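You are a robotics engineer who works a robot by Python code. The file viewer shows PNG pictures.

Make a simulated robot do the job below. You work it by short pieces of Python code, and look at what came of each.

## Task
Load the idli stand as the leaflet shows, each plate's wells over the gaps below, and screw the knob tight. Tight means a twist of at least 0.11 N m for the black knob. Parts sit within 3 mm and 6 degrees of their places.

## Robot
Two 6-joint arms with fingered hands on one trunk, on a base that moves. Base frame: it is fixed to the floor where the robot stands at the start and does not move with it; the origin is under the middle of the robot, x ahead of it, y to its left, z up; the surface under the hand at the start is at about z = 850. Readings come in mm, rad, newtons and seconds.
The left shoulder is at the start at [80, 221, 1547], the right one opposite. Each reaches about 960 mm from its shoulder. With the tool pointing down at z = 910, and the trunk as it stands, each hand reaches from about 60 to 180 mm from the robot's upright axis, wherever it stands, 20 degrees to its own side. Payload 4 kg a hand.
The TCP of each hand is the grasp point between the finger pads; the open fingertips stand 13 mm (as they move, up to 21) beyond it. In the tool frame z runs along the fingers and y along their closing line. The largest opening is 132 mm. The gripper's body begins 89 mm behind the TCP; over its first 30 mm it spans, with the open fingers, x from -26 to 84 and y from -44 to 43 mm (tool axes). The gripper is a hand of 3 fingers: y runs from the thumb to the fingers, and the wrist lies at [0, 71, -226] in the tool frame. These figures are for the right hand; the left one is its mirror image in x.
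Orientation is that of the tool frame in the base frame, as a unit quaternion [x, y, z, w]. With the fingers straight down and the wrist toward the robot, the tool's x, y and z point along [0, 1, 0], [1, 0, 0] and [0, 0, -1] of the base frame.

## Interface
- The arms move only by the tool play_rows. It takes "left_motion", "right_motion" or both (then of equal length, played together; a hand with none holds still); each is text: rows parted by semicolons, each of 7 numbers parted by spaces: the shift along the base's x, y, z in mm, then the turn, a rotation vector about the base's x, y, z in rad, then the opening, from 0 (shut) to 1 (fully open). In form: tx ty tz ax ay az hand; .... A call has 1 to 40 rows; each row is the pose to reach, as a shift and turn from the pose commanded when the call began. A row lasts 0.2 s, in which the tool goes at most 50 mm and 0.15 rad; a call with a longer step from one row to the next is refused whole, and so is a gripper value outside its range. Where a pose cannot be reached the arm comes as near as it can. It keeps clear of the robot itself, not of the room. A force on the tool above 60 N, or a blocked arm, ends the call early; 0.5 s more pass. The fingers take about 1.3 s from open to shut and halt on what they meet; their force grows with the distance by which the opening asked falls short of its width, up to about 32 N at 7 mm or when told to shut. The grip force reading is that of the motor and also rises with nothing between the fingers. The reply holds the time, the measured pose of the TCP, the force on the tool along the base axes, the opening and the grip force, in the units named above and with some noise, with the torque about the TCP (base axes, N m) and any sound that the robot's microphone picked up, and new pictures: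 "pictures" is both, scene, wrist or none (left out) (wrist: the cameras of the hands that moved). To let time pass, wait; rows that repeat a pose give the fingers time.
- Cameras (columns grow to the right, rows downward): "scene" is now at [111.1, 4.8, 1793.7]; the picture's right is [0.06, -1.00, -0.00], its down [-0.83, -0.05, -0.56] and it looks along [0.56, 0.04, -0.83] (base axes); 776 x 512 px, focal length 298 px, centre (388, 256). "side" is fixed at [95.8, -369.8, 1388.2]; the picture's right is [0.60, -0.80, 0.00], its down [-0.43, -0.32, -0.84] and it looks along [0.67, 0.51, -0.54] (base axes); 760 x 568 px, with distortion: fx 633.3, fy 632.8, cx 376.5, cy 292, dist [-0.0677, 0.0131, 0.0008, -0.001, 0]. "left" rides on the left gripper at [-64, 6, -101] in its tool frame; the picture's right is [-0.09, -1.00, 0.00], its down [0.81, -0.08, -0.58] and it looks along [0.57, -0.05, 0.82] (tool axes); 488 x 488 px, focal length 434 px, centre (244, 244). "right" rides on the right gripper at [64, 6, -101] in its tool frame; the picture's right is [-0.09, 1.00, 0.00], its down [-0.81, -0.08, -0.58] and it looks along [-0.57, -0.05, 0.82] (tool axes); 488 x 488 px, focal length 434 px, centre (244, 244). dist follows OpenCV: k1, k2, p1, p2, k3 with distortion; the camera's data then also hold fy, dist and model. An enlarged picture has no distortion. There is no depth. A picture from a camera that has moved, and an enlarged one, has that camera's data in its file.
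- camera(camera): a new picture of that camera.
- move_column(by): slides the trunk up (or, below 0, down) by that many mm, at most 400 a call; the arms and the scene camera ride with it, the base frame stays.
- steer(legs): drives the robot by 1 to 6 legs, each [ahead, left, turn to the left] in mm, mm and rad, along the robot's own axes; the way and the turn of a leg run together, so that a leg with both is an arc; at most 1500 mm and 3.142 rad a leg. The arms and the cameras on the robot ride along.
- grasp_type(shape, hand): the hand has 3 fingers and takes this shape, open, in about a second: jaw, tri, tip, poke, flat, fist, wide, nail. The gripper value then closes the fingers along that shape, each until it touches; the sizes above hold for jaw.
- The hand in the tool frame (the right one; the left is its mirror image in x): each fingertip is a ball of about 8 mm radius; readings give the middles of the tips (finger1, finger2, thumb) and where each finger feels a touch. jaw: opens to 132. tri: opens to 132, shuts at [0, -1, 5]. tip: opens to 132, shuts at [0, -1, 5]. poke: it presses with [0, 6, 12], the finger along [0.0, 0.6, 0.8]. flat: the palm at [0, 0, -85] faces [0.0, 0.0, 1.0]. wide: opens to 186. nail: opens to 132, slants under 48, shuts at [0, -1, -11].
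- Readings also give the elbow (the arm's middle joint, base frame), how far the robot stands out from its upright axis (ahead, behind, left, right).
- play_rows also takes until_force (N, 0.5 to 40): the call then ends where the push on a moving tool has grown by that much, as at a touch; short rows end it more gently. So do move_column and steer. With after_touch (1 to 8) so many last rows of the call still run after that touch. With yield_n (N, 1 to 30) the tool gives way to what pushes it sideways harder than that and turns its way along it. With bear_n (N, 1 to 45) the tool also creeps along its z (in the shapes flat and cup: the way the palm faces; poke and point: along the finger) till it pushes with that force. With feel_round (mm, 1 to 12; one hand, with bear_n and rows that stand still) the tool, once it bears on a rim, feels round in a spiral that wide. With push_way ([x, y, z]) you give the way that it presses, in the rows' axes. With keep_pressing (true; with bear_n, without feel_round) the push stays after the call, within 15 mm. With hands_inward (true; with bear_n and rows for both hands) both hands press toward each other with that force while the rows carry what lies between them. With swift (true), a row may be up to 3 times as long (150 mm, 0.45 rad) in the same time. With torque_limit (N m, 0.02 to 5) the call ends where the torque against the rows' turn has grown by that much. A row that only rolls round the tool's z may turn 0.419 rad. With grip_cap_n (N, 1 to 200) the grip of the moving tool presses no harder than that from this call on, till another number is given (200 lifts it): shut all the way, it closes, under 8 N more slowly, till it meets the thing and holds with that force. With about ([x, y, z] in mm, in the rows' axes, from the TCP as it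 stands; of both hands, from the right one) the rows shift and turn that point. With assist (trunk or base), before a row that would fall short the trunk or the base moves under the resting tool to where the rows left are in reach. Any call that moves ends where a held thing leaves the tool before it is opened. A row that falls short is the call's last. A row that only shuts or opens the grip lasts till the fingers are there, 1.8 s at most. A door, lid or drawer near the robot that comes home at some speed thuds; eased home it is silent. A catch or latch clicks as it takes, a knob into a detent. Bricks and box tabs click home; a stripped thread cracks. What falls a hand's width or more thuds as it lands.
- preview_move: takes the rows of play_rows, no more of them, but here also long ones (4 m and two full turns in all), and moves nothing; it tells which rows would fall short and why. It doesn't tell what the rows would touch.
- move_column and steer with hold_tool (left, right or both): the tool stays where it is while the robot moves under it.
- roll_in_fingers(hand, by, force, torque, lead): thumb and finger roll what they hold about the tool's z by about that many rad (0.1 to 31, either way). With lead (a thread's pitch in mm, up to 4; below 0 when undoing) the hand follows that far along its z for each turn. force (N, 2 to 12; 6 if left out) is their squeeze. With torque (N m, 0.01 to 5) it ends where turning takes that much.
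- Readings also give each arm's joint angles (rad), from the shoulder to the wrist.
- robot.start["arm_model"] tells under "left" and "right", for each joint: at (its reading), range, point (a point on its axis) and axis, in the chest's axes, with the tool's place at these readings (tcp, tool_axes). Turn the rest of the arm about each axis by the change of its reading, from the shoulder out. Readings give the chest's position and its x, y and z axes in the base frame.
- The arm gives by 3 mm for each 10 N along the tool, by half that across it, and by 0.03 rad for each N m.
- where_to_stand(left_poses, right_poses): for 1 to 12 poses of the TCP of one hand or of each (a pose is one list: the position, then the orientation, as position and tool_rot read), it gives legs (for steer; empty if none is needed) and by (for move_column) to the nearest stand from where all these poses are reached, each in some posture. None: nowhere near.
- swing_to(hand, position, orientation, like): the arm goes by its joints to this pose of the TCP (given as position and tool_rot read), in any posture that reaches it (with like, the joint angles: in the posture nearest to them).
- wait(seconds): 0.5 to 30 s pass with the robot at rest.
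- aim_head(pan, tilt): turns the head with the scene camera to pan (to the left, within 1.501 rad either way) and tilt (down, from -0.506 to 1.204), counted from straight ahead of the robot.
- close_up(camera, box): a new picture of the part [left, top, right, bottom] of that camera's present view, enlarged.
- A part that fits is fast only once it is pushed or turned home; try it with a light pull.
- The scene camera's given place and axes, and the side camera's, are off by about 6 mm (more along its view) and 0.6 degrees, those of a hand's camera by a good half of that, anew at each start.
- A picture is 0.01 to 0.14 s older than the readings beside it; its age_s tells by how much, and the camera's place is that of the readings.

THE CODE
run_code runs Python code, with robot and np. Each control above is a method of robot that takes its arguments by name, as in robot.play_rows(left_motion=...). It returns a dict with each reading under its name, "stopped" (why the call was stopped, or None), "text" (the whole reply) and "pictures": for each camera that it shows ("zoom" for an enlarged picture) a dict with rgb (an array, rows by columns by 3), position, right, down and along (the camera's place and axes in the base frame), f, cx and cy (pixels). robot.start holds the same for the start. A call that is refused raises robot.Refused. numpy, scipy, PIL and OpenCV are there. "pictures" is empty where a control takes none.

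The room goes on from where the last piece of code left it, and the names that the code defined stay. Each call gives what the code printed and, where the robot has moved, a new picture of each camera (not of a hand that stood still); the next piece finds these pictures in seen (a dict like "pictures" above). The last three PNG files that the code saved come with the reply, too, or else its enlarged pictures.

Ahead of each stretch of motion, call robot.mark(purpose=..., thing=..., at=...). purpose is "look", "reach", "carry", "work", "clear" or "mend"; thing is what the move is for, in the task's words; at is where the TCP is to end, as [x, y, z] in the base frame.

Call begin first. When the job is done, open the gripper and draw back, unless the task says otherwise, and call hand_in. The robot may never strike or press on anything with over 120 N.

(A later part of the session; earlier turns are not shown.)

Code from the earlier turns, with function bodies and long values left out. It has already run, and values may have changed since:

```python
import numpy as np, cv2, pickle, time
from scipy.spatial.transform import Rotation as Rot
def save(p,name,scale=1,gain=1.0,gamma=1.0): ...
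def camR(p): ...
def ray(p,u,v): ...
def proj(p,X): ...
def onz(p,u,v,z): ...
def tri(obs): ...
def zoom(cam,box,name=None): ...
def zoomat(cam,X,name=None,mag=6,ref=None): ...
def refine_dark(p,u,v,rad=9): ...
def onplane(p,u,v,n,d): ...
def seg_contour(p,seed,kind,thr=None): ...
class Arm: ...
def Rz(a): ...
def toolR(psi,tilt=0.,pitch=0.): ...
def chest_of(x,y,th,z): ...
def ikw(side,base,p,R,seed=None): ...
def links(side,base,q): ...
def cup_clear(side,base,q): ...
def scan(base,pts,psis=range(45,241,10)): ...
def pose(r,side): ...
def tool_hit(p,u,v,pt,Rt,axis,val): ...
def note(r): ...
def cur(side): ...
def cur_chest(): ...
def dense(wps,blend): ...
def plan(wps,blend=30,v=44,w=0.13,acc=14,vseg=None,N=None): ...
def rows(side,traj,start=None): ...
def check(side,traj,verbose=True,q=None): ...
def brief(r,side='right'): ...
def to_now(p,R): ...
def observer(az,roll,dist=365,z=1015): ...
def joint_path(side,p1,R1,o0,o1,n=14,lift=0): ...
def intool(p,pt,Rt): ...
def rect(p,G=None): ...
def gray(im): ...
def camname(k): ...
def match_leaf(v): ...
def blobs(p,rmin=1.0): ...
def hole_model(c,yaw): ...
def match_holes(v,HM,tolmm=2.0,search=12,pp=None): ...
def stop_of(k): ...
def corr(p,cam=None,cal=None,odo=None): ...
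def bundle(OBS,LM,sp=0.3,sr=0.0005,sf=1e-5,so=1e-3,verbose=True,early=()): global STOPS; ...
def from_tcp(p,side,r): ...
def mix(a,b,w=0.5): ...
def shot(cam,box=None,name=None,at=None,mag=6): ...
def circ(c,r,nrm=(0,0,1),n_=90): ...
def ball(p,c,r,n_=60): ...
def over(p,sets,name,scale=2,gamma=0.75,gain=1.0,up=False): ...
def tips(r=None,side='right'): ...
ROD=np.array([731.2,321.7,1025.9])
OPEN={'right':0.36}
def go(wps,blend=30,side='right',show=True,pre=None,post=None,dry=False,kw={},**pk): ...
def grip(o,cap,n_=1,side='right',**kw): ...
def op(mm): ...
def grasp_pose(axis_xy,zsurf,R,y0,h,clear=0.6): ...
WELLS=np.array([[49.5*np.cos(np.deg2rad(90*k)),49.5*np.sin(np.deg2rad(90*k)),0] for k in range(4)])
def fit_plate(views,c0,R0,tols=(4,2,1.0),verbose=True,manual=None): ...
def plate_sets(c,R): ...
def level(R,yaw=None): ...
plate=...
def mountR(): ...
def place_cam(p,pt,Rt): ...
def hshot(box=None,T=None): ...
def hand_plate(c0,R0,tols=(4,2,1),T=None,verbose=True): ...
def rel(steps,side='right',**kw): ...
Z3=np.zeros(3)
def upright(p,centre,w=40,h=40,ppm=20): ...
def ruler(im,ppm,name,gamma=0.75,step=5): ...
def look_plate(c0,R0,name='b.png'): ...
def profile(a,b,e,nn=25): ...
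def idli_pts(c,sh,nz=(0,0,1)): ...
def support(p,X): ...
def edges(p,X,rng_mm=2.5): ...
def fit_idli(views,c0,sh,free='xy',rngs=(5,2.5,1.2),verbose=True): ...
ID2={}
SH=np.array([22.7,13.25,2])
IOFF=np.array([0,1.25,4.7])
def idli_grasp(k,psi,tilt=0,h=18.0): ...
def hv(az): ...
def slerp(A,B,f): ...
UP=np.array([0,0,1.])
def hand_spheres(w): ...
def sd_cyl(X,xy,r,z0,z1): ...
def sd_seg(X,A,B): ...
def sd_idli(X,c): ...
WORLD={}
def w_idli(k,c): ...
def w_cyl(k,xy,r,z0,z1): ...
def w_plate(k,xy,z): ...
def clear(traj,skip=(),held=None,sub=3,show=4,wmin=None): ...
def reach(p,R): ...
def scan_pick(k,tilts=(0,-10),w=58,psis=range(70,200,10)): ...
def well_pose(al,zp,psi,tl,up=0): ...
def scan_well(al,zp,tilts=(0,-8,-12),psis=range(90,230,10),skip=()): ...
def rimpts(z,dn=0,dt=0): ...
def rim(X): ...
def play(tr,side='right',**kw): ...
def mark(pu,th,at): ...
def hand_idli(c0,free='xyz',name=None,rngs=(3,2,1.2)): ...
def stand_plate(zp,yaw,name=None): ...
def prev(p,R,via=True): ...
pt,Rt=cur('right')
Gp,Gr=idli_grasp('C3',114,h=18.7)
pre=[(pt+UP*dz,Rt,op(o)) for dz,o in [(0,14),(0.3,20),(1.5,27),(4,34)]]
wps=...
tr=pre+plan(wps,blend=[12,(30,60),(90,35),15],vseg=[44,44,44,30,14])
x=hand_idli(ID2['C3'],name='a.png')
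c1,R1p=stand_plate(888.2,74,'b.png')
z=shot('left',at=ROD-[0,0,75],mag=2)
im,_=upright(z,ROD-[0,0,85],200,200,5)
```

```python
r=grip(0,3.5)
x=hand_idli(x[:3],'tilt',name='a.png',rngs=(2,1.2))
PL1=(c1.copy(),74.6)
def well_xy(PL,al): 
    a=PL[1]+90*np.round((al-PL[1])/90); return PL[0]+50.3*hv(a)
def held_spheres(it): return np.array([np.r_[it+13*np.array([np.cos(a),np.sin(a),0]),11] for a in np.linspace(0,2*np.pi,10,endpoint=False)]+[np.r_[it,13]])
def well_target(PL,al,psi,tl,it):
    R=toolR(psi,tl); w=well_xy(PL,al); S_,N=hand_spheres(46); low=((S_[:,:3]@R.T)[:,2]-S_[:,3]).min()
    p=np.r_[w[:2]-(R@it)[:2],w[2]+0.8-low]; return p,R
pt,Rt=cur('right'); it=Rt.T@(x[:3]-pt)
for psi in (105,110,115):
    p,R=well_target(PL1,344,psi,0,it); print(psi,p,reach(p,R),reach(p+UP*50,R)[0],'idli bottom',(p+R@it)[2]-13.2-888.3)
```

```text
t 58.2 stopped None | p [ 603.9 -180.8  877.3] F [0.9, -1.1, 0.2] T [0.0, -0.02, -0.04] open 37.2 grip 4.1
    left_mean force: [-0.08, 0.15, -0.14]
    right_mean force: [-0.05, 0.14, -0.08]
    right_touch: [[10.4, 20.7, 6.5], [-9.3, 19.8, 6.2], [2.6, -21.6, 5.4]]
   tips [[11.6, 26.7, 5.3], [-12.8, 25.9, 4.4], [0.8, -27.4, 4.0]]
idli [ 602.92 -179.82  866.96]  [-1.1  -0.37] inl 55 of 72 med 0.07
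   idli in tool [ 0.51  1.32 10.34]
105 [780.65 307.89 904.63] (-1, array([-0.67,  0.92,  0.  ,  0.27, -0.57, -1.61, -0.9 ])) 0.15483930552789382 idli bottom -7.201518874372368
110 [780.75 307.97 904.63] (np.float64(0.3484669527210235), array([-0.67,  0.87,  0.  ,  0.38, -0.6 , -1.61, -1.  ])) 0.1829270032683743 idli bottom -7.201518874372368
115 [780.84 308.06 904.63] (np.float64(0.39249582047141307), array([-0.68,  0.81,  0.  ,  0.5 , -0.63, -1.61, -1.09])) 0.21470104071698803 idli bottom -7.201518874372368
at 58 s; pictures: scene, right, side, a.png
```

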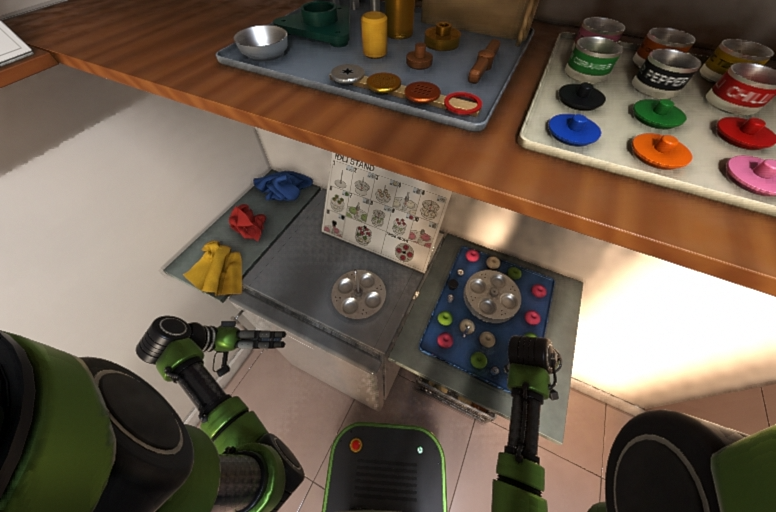

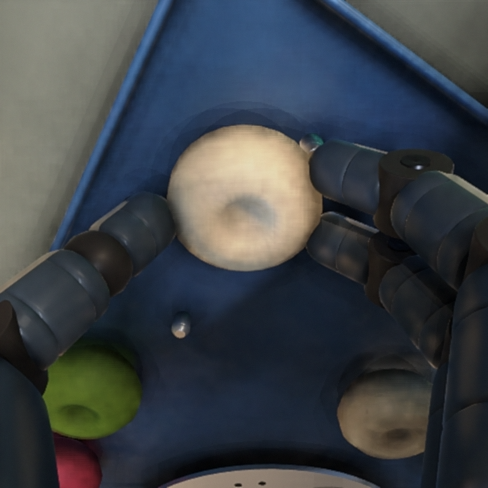

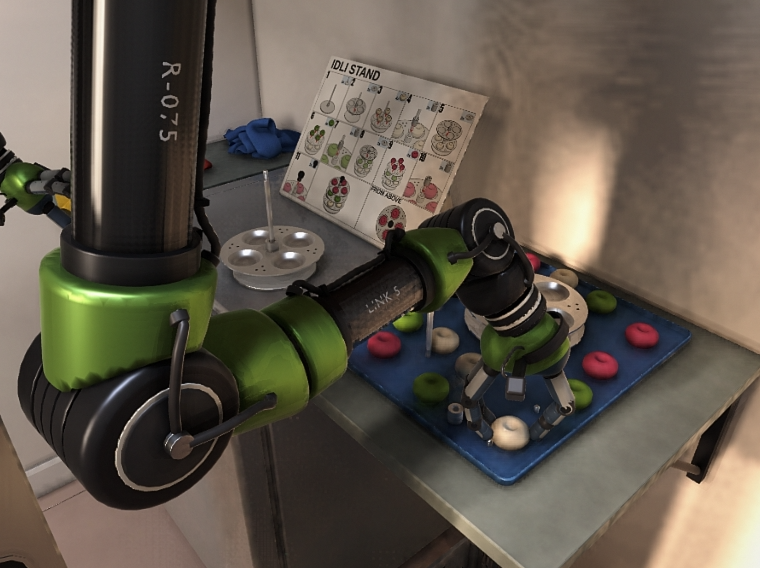

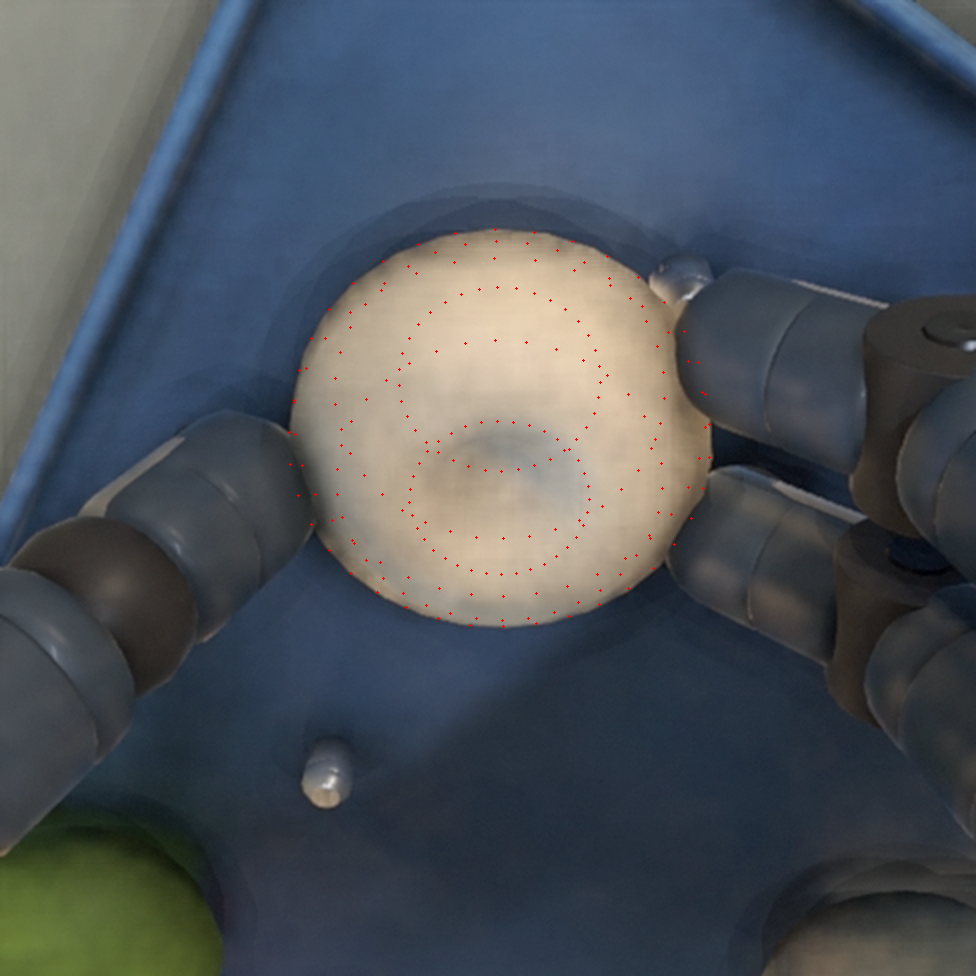

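```python
p,R=well_target(PL1,344,114,0,it); mark('carry','cream idli 1 to the far right well',p)
r=rel([(UP*z_,Z3,0) for z_ in (3,10,20,27,30)]); print(r['right_fingertips'])
pt,Rt=cur('right'); x=hand_idli(pt+Rt@it,'tilt',name='a.png',rngs=(2,1.2))
z=shot('side',at=x[:3]); xs=fit_idli([z,hshot([60,40,420,400])],x[:3],SH,'tilt',rngs=(2,1.2)); over(z,[idli_pts(xs[:3],SH,(xs[6]/30,xs[7]/30,1))[::2]],'b.png',1.4)
```

```text
t 59.6 stopped None | p [ 604.6 -180.1  907.3] F [-0.8, 0.2, 0.1] T [0.02, 0.0, -0.01] open 37.3 grip 4.0
    right_touch: [[9.2, 21.7, 5.6], [-9.2, 20.7, 6.1], [1.9, -21.2, 5.4]]
[[11.6, 26.7, 5.3], [-12.8, 25.9, 4.4], [0.8, -27.4, 4.0]]
idli [ 603.58 -179.2   897.06]  [-1.43 -0.58] inl 55 of 72 med 0.06
   idli in tool [ 0.57  1.26 10.24]
idli [ 604.72 -179.57  895.69]  [-1.46 -3.66] inl 84 of 144 med 0.20
at 60 s; pictures: scene, right, side, a.png, b.png
```

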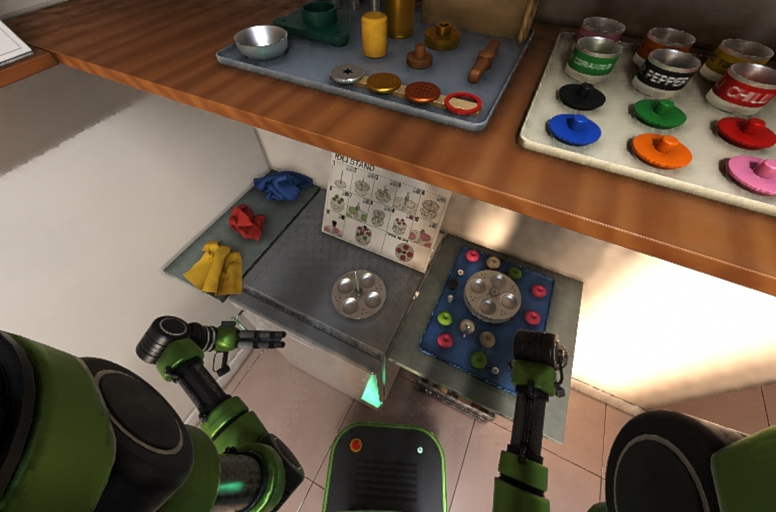

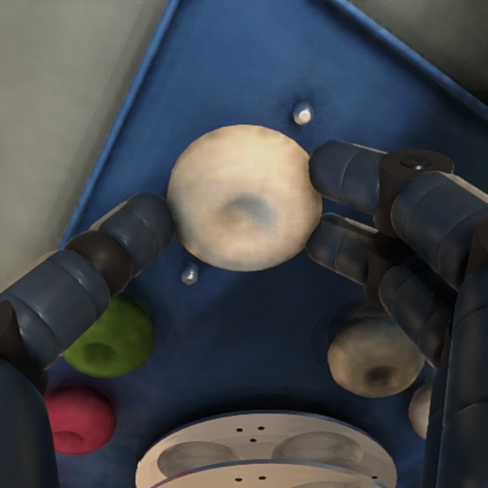

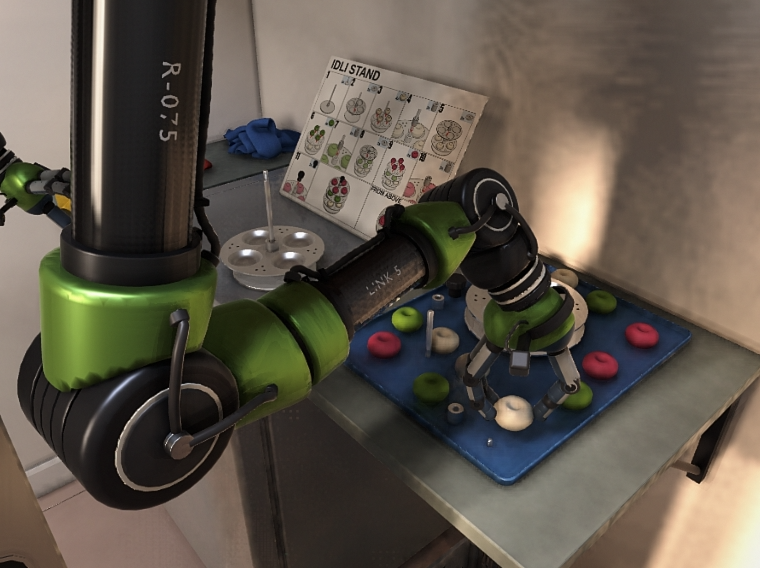

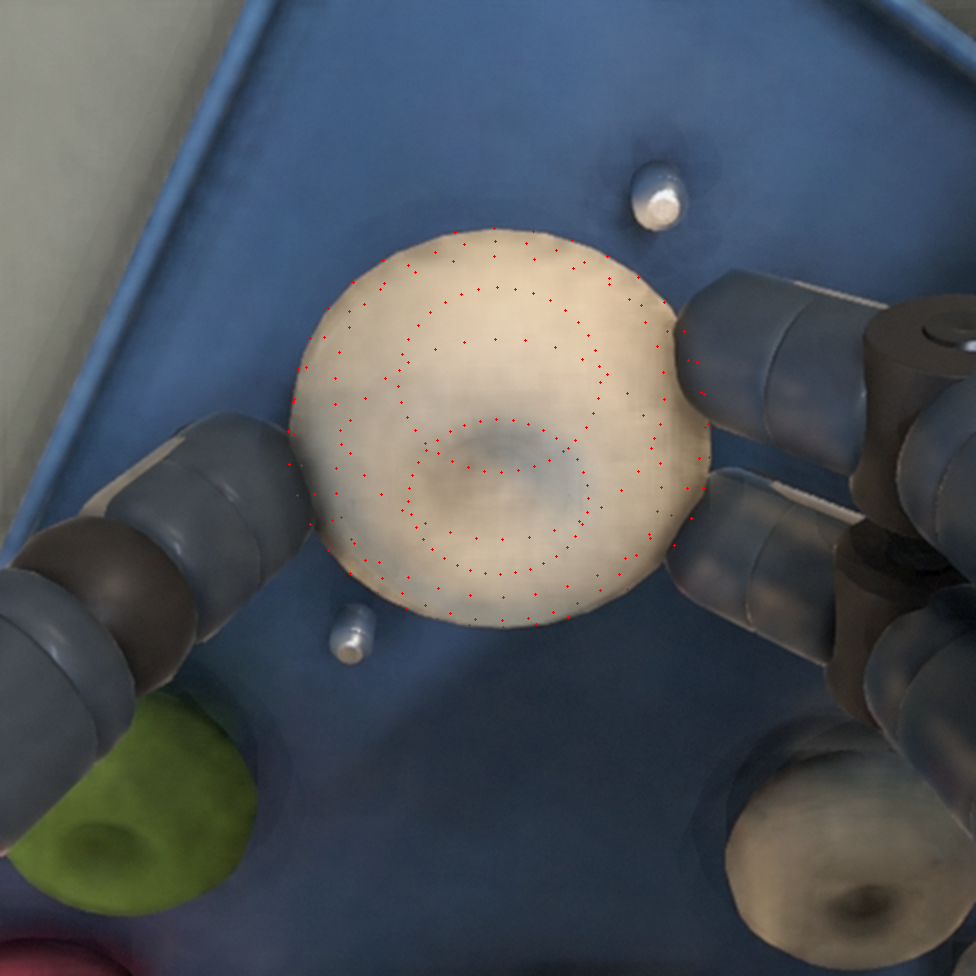

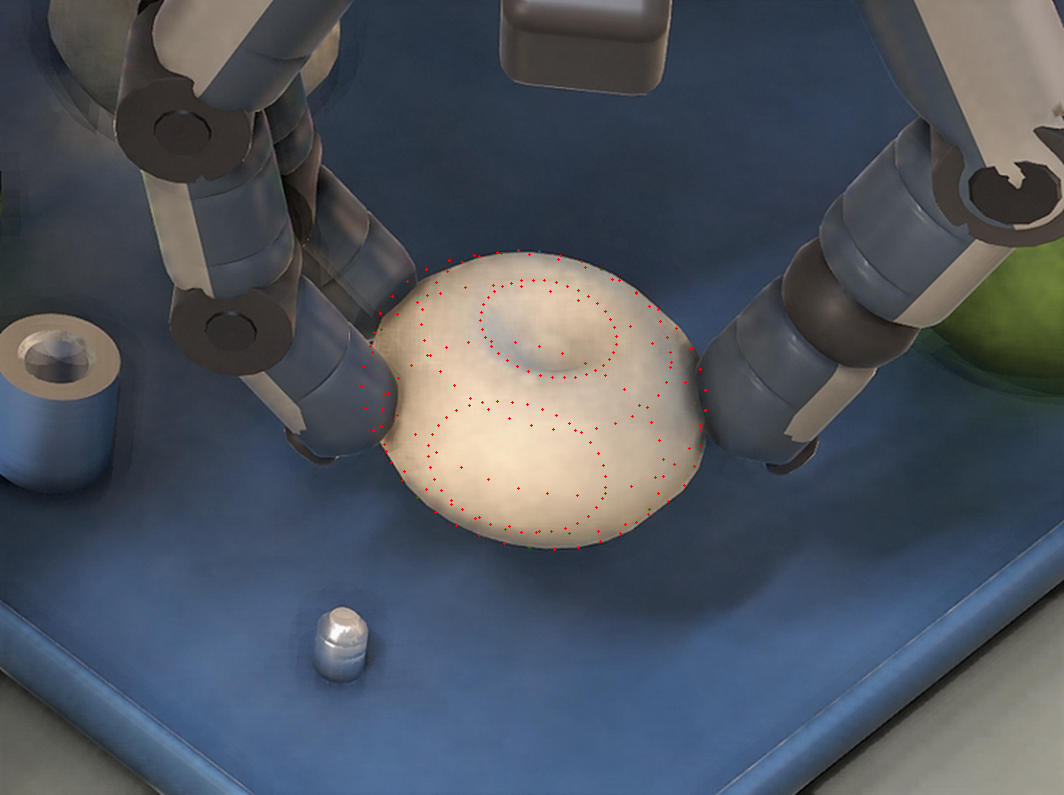

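```python
WORLD.pop('C3')
p,R=well_target(PL1,344,113,0,it); pt,Rt=cur('right'); H_=p+UP*11
wps=[(pt,Rt,0),(pt+[25,45,62],Rt,0),(p+hv(285)*70+UP*50,R,0),(H_+UP*14+hv(285)*6,R,0),(H_,R,0)]
tr=plan(wps,blend=[(60,70),(110,40),12],vseg=[44,44,30,14]); check('right',tr); clear(tr,held=held_spheres(it),wmin=38,show=6); print(np.array([t_[0] for t_ in tr]).round(0).tolist())
```

```text
right 18 rows; max err 0.0 min margin 0.11 max dq 0.16 min elbow 0.42 end q [-0.67  0.86  0.    0.42 -0.62 -1.61 -1.06]
   clear: P1-held 4.1 @17.0; rod-f1 10.7 @14.3; P1hub-f1tip 11.2 @17.0; tall-held 14.3 @5.3; p3-held 29.2 @0.0; p2-held 30.3 @0.0
[[607.0, -175.0, 914.0], [614.0, -164.0, 930.0], [626.0, -140.0, 950.0], [643.0, -105.0, 964.0], [660.0, -67.0, 967.0], [678.0, -28.0, 965.0], [695.0, 10.0, 964.0], [712.0, 48.0, 962.0], [729.0, 86.0, 961.0], [747.0, 125.0, 959.0], [764.0, 163.0, 957.0], [777.0, 198.0, 955.0], [786.0, 225.0, 952.0], [792.0, 253.0, 948.0], [789.0, 278.0, 940.0], [784.0, 295.0, 932.0], [782.0, 305.0, 923.0], [781.0, 308.0, 916.0]]
at 60 s; pictures: none, as the robot has not moved
```

```python
plate=plate.replace("verbose=True,manual=None):","verbose=True,manual=None,wr=0.01):").replace("+[x*0.01])","+[x[:3]*0.01,x[3:]*wr])")
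open('plate.py','w').write(plate); exec(plate)
def hand_plate(c0,R0,tols=(4,2,1),T=None,verbose=True,wr=0.01):
    vs=[hshot(b,T) for b in ([0,0,260,260],[228,0,488,260],[0,228,260,488],[228,228,488,488],[114,228,374,488])]
    return fit_plate(vs,c0,R0,tols=tols,verbose=verbose,wr=wr)
def look_well(PL,al,it,name='a.png'):
    pt,Rt=cur('right'); x=hand_idli(pt+Rt@it,'xyz',rngs=(2,1.2)); it=Rt.T@(x[:3]-pt)
    ch,Rh=hand_plate(PL[0],Rz(np.deg2rad(PL[1])),wr=1.0)
    k=int(np.round((al-PL[1])/90))%4; w=ch+Rh@WELLS[k]; d=w-x[:3]; print('   well - idli',d,'tcp over plate %.1f'%(pt[2]-w[2]))
    over(hshot(),plate_sets(ch,Rh)+[idli_pts(x[:3],SH)[::5]],name,2); return it,w,d
r=play(tr)
it,w,d=look_well(PL1,344,it)
z=shot('left',at=w,mag=5); over(z,plate_sets(PL1[0],Rz(np.deg2rad(PL1[1]))),'b.png',2,up=True)
```

```text
right 18 rows; max err 0.0 min margin 0.11 max dq 0.16 min elbow 0.42 end q [-0.67  0.86  0.    0.42 -0.62 -1.61 -1.06]
t 64.7 stopped None | p [781.1 306.1 914.9] F [-0.5, -0.8, -0.7] T [0.03, 0.0, 0.02] open 37.3 grip 3.4
    right_touch: [[9.9, 21.1, 6.3], [-9.5, 20.1, 5.8], [1.8, -21.2, 5.3]]
   off [ 0.3  -1.92 -0.73] [ 0.36  8.24 -2.71]
idli [780.1  306.99 904.37]   inl 52 of 72 med 0.09
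   idli in tool [ 0.5   1.17 10.54]
plate c [731.05 323.08 888.91] normal(deg) [0.   0.01] wells at 74.6 n [3, 1, 0, 0, 0] rms 0.01
   well - idli [ -0.54   2.75 -15.46] tcp over plate 26.0
at 65 s; pictures: scene, right, side, a.png, b.png
```

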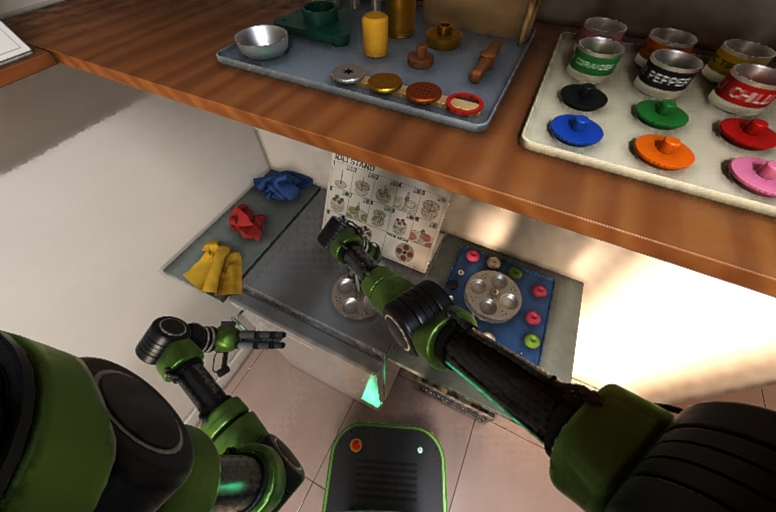

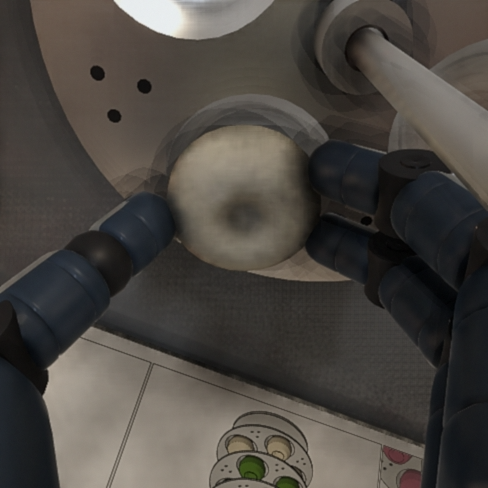

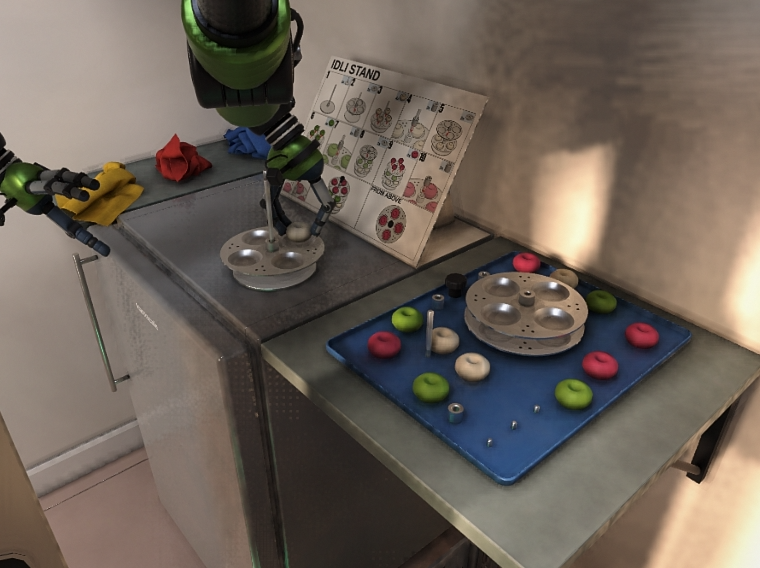

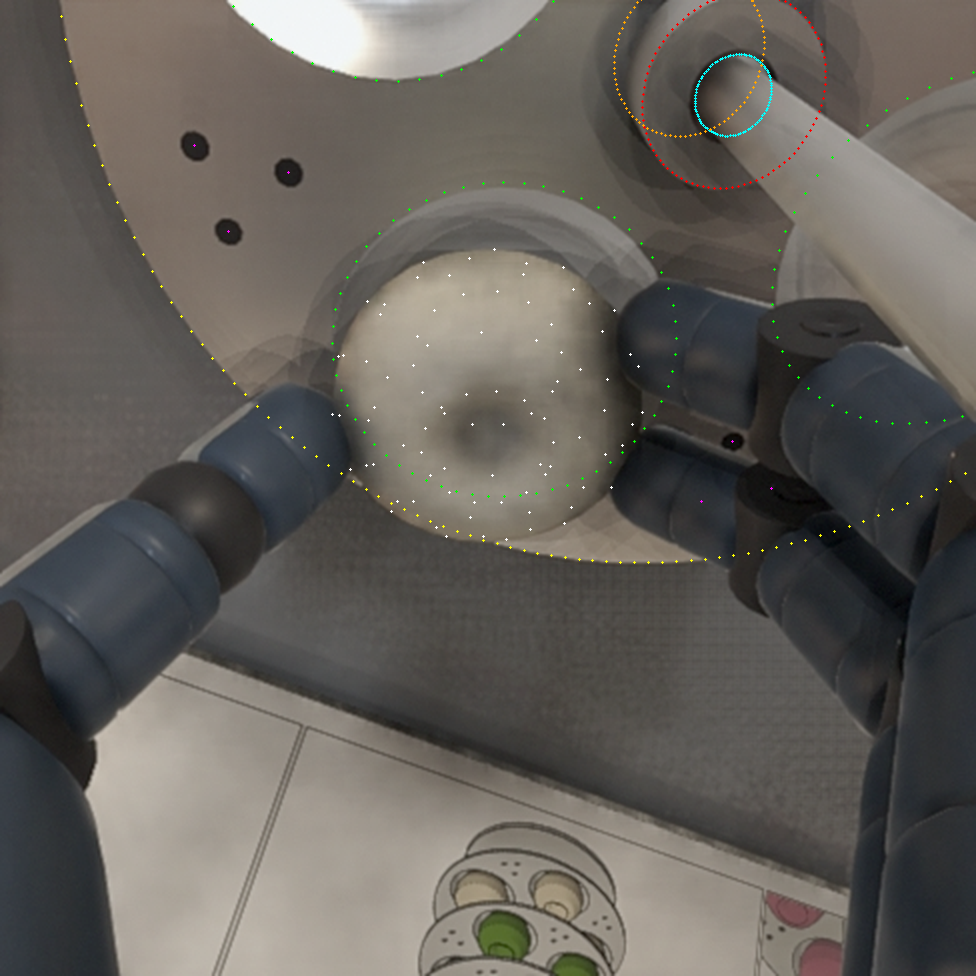

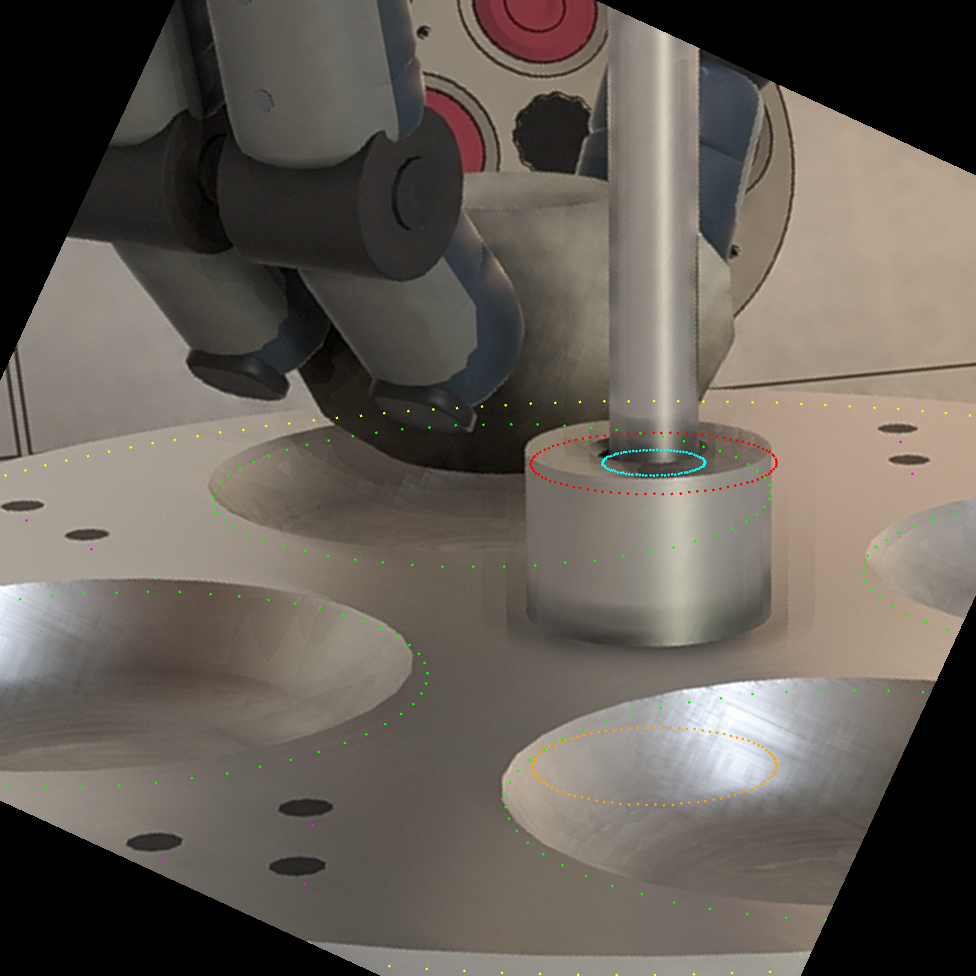

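```python
import inspect
print(cur('right'), OPEN, IOFF, PL1, it)
it,w,d=look_well(PL1,344.6,it,'a.png')
z=shot('side'); save(z,'b.png',1.5)
z=shot('scene'); save(z,'c.png',1.5)
for k in WORLD: 
    v=WORLD[k]
    print(k, type(v), (np.shape(v) if not callable(v) else 'fn'))
import dis
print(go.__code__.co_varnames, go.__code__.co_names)
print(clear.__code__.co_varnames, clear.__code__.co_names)
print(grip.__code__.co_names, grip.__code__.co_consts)
```

```text
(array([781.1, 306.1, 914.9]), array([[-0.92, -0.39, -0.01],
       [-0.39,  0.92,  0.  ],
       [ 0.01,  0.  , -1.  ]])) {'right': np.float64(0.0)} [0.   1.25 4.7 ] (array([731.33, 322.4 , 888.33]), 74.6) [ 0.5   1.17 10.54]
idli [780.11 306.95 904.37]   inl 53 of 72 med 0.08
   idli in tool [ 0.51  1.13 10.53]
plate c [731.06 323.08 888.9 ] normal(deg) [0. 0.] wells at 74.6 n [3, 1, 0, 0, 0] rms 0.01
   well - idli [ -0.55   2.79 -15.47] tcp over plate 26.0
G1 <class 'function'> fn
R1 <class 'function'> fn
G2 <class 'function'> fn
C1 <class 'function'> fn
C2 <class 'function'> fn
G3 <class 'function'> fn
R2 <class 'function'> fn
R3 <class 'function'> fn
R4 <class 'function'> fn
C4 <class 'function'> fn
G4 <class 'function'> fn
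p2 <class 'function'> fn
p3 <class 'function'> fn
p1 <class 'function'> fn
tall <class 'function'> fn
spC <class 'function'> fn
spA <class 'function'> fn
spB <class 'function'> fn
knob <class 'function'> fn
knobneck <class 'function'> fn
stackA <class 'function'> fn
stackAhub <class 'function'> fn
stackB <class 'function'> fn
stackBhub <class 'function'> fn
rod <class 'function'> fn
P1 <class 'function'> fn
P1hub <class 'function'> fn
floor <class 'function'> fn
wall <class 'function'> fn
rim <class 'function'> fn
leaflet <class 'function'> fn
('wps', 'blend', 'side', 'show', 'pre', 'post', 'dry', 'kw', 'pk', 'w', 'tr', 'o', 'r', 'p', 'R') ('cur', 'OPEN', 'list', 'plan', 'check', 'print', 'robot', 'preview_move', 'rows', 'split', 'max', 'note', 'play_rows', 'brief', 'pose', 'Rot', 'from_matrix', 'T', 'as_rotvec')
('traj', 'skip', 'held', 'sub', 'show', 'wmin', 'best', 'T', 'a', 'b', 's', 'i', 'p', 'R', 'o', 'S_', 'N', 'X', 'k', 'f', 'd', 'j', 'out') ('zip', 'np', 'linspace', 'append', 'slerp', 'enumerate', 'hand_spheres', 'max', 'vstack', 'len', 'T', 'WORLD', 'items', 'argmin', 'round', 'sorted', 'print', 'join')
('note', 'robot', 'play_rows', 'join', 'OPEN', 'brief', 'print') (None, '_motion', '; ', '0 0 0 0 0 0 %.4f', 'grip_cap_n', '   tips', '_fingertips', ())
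at 65 s; pictures: a.png, b.png, c.png
```

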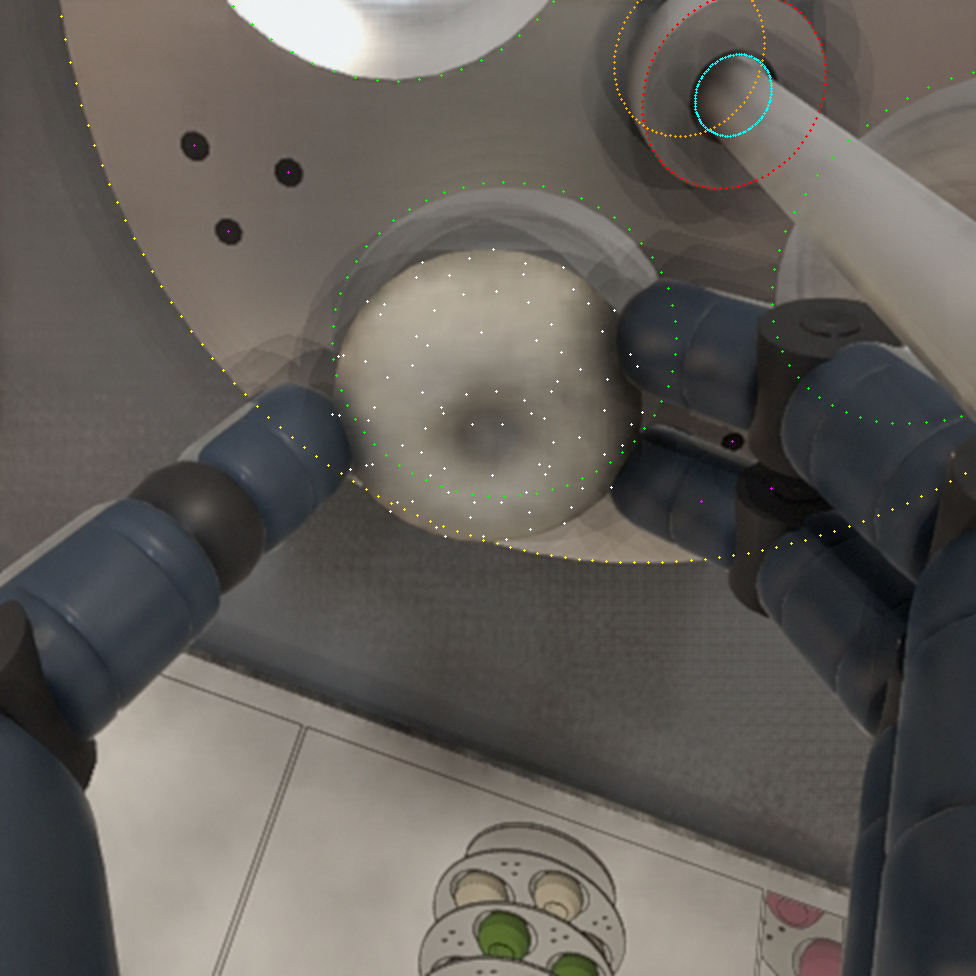

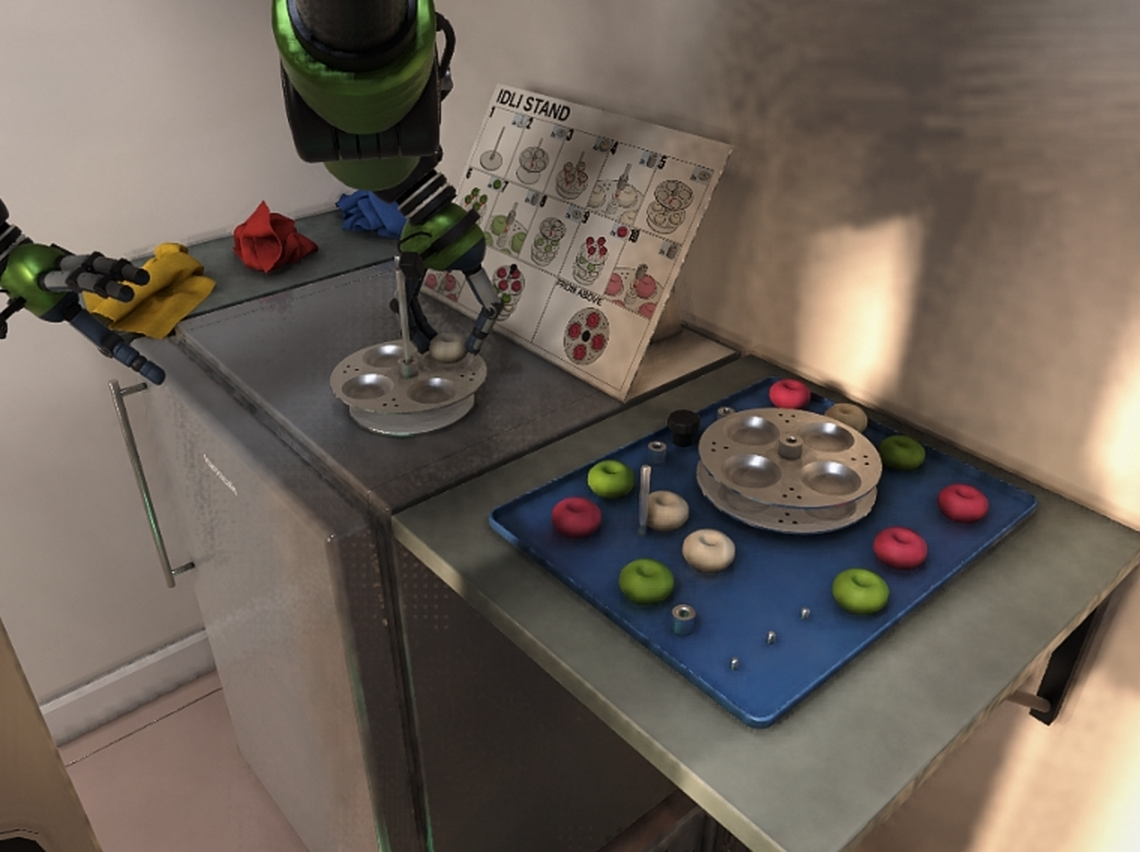

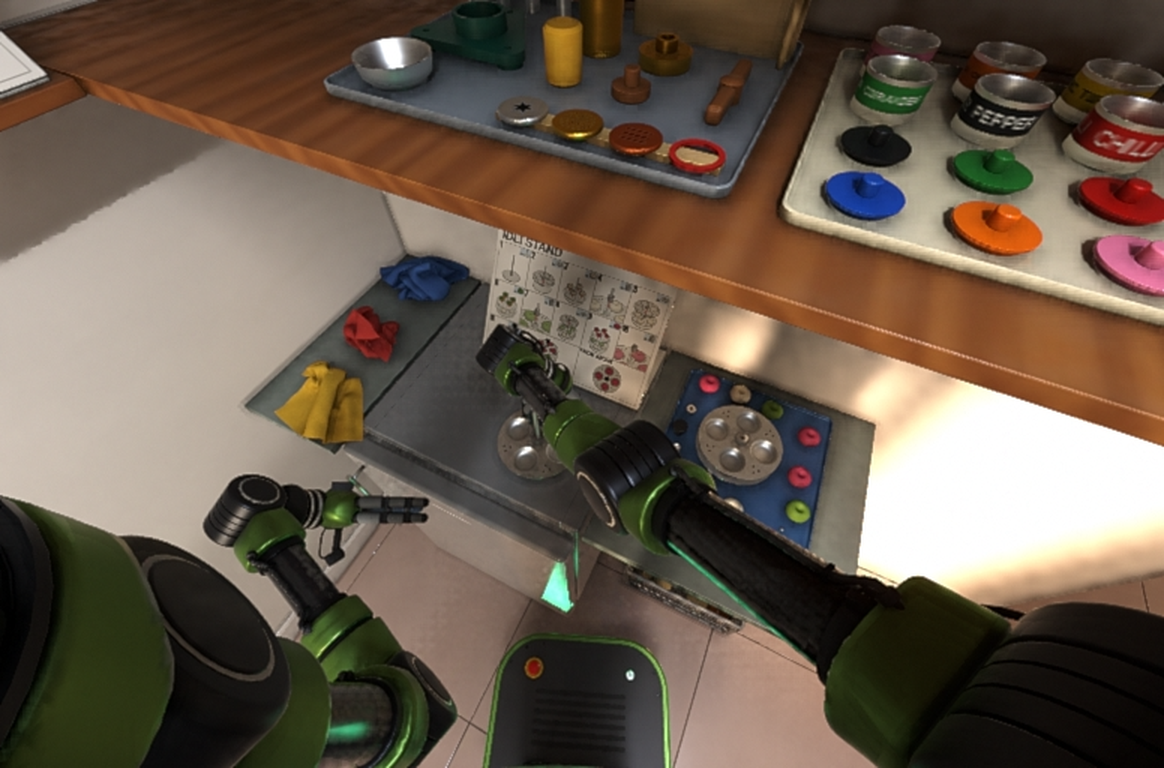

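```python
pt,Rt=cur('right')
sh=np.array([-0.55,2.75,-9.8])
mark('carry','cream idli',pt+sh)
r=rel([(sh*[0.8,0.8,0.45],Z3,0),(sh*[1,1,0.85],Z3,0),(sh,Z3,0)],until_force=2.5)
print(r['stopped'])
it,w,d=look_well(PL1,344.6,it,'a.png')
z=shot('side',at=w,mag=6); save(z,'b.png',1)
```

```text
t 65.8 stopped None | p [779.9 309.9 905.7] F [-0.1, -0.1, -0.3] T [-0.01, 0.02, -0.01] open 37.3 grip 3.2
    right_touch: [[10.3, 21.5, 6.5], [-8.4, 20.0, 6.7], [2.6, -21.5, 4.5]]
None
idli [779.04 310.82 895.2 ]   inl 38 of 72 med 0.24
   idli in tool [ 0.39  1.13 10.5 ]
plate c [730.9  323.32 888.9 ] normal(deg) [ 0. -0.] wells at 74.6 n [3, 0, 0, 0, 0] rms 0.00
   well - idli [ 0.36 -0.86 -6.31] tcp over plate 16.8
at 66 s; pictures: scene, right, side, a.png, b.png
```

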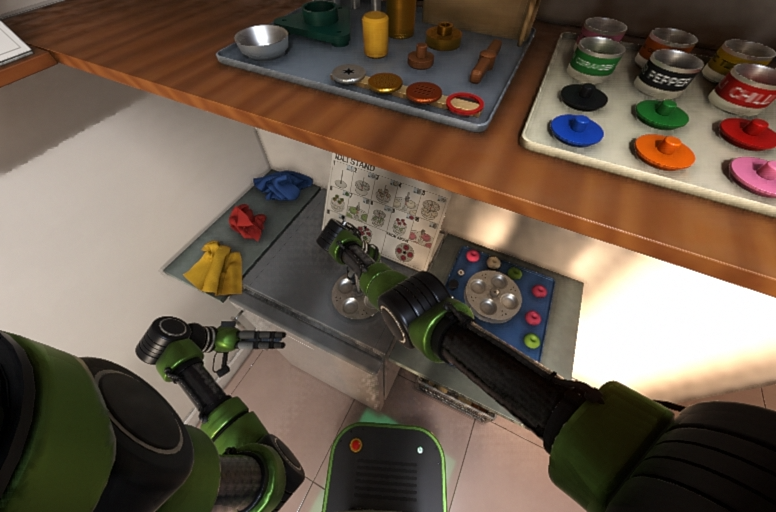

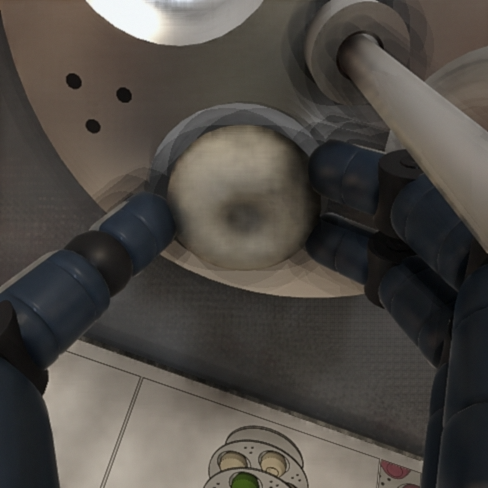

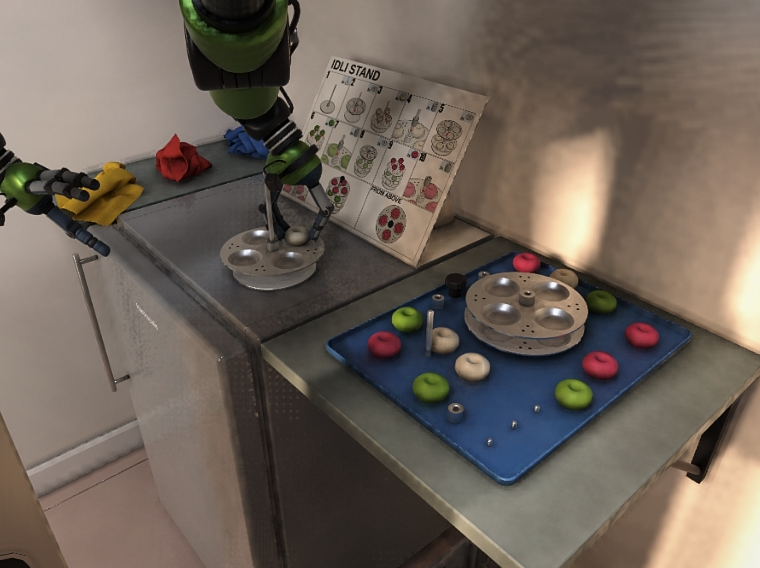

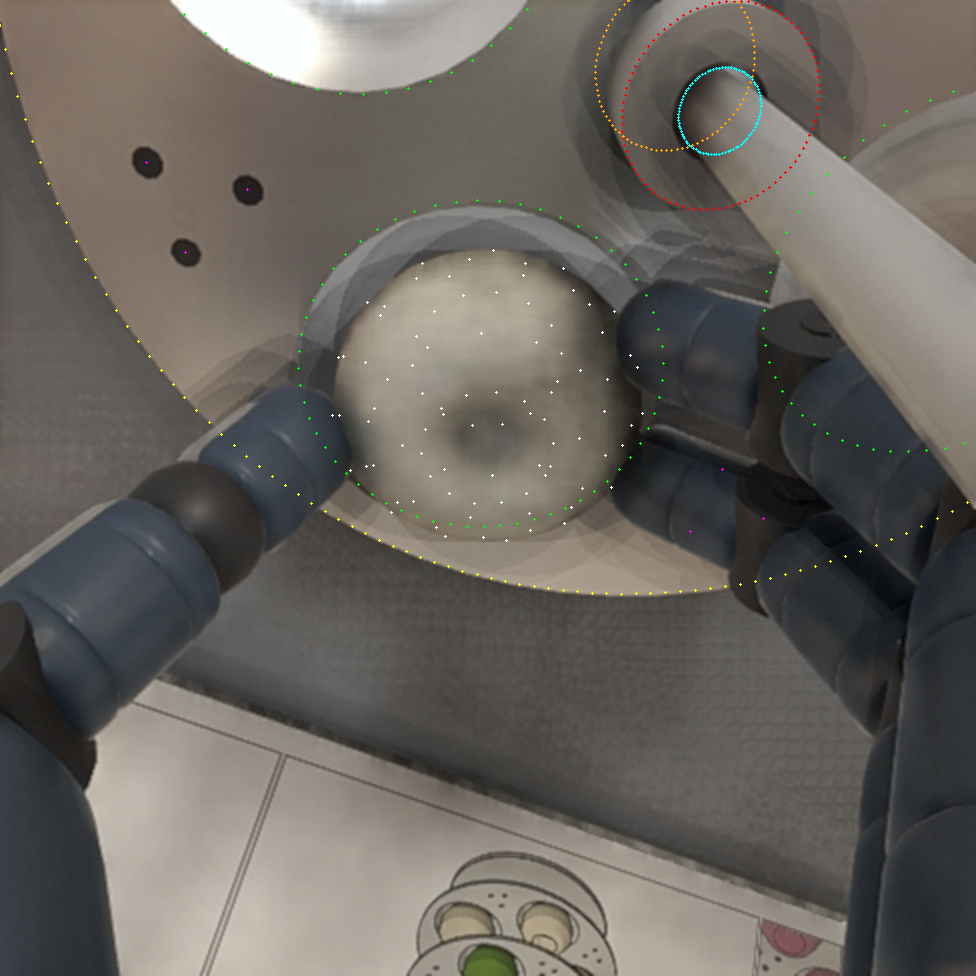

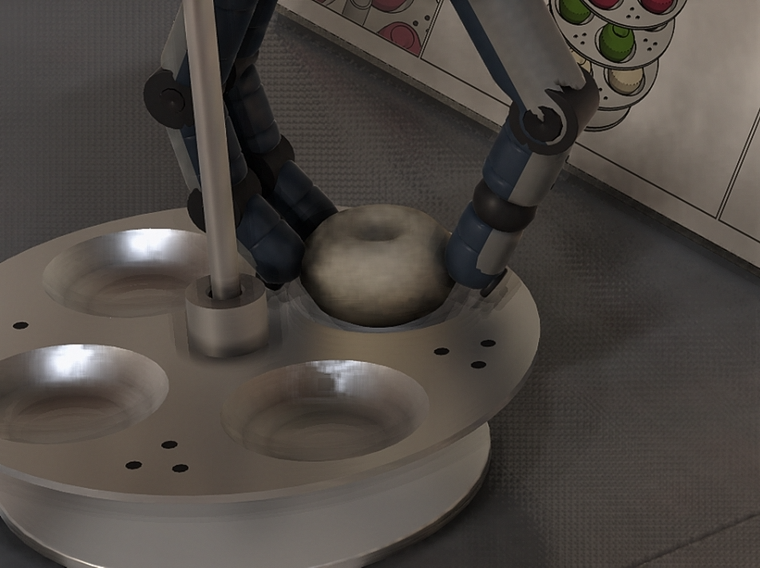

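```python
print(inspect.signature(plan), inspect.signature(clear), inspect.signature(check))
scan_pick('C2',tilts=(0,),w=56)
w_idli('I1a',np.r_[w[:2],892.0])
pt,Rt=cur('right')
Gp,GR=idli_grasp('C2',120,0,18.3)
p0=pt+np.array([0.2,-0.5,-0.4])
wps=[(p0,Rt,op(52)),(p0+UP*45,Rt,op(52)),(p0+UP*75+hv(275)*80,slerp(Rt,GR,0.2),op(54)),(Gp+UP*100+hv(80)*40,GR,op(56)),(Gp+UP*30,GR,op(56)),(Gp,GR,op(56))]
tr=plan(wps,blend=[(20,30),(40,60),(90,35),15],vseg=[30,44,44,44,18])
print(len(tr)); 
for p,R,o in tr: print(p,round(o*132,1))
print(clear(tr,skip=('I1a','C2','floor')))
print(clear(tr,skip=('floor',)))
o=check('right',tr)
```

```text
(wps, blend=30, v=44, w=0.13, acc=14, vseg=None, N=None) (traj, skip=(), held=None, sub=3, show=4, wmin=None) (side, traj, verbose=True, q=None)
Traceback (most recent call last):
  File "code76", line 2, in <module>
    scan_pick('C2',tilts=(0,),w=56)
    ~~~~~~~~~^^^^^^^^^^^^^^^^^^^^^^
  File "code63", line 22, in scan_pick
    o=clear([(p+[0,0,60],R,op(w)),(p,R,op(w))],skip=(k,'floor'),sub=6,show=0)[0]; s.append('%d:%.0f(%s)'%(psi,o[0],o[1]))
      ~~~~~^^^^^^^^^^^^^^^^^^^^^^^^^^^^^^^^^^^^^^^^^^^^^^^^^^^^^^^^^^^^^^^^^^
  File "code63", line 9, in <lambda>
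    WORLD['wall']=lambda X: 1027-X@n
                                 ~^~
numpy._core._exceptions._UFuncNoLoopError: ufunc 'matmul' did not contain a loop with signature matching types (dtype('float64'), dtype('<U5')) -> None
at 66 s; pictures: none, as the robot has not moved
```

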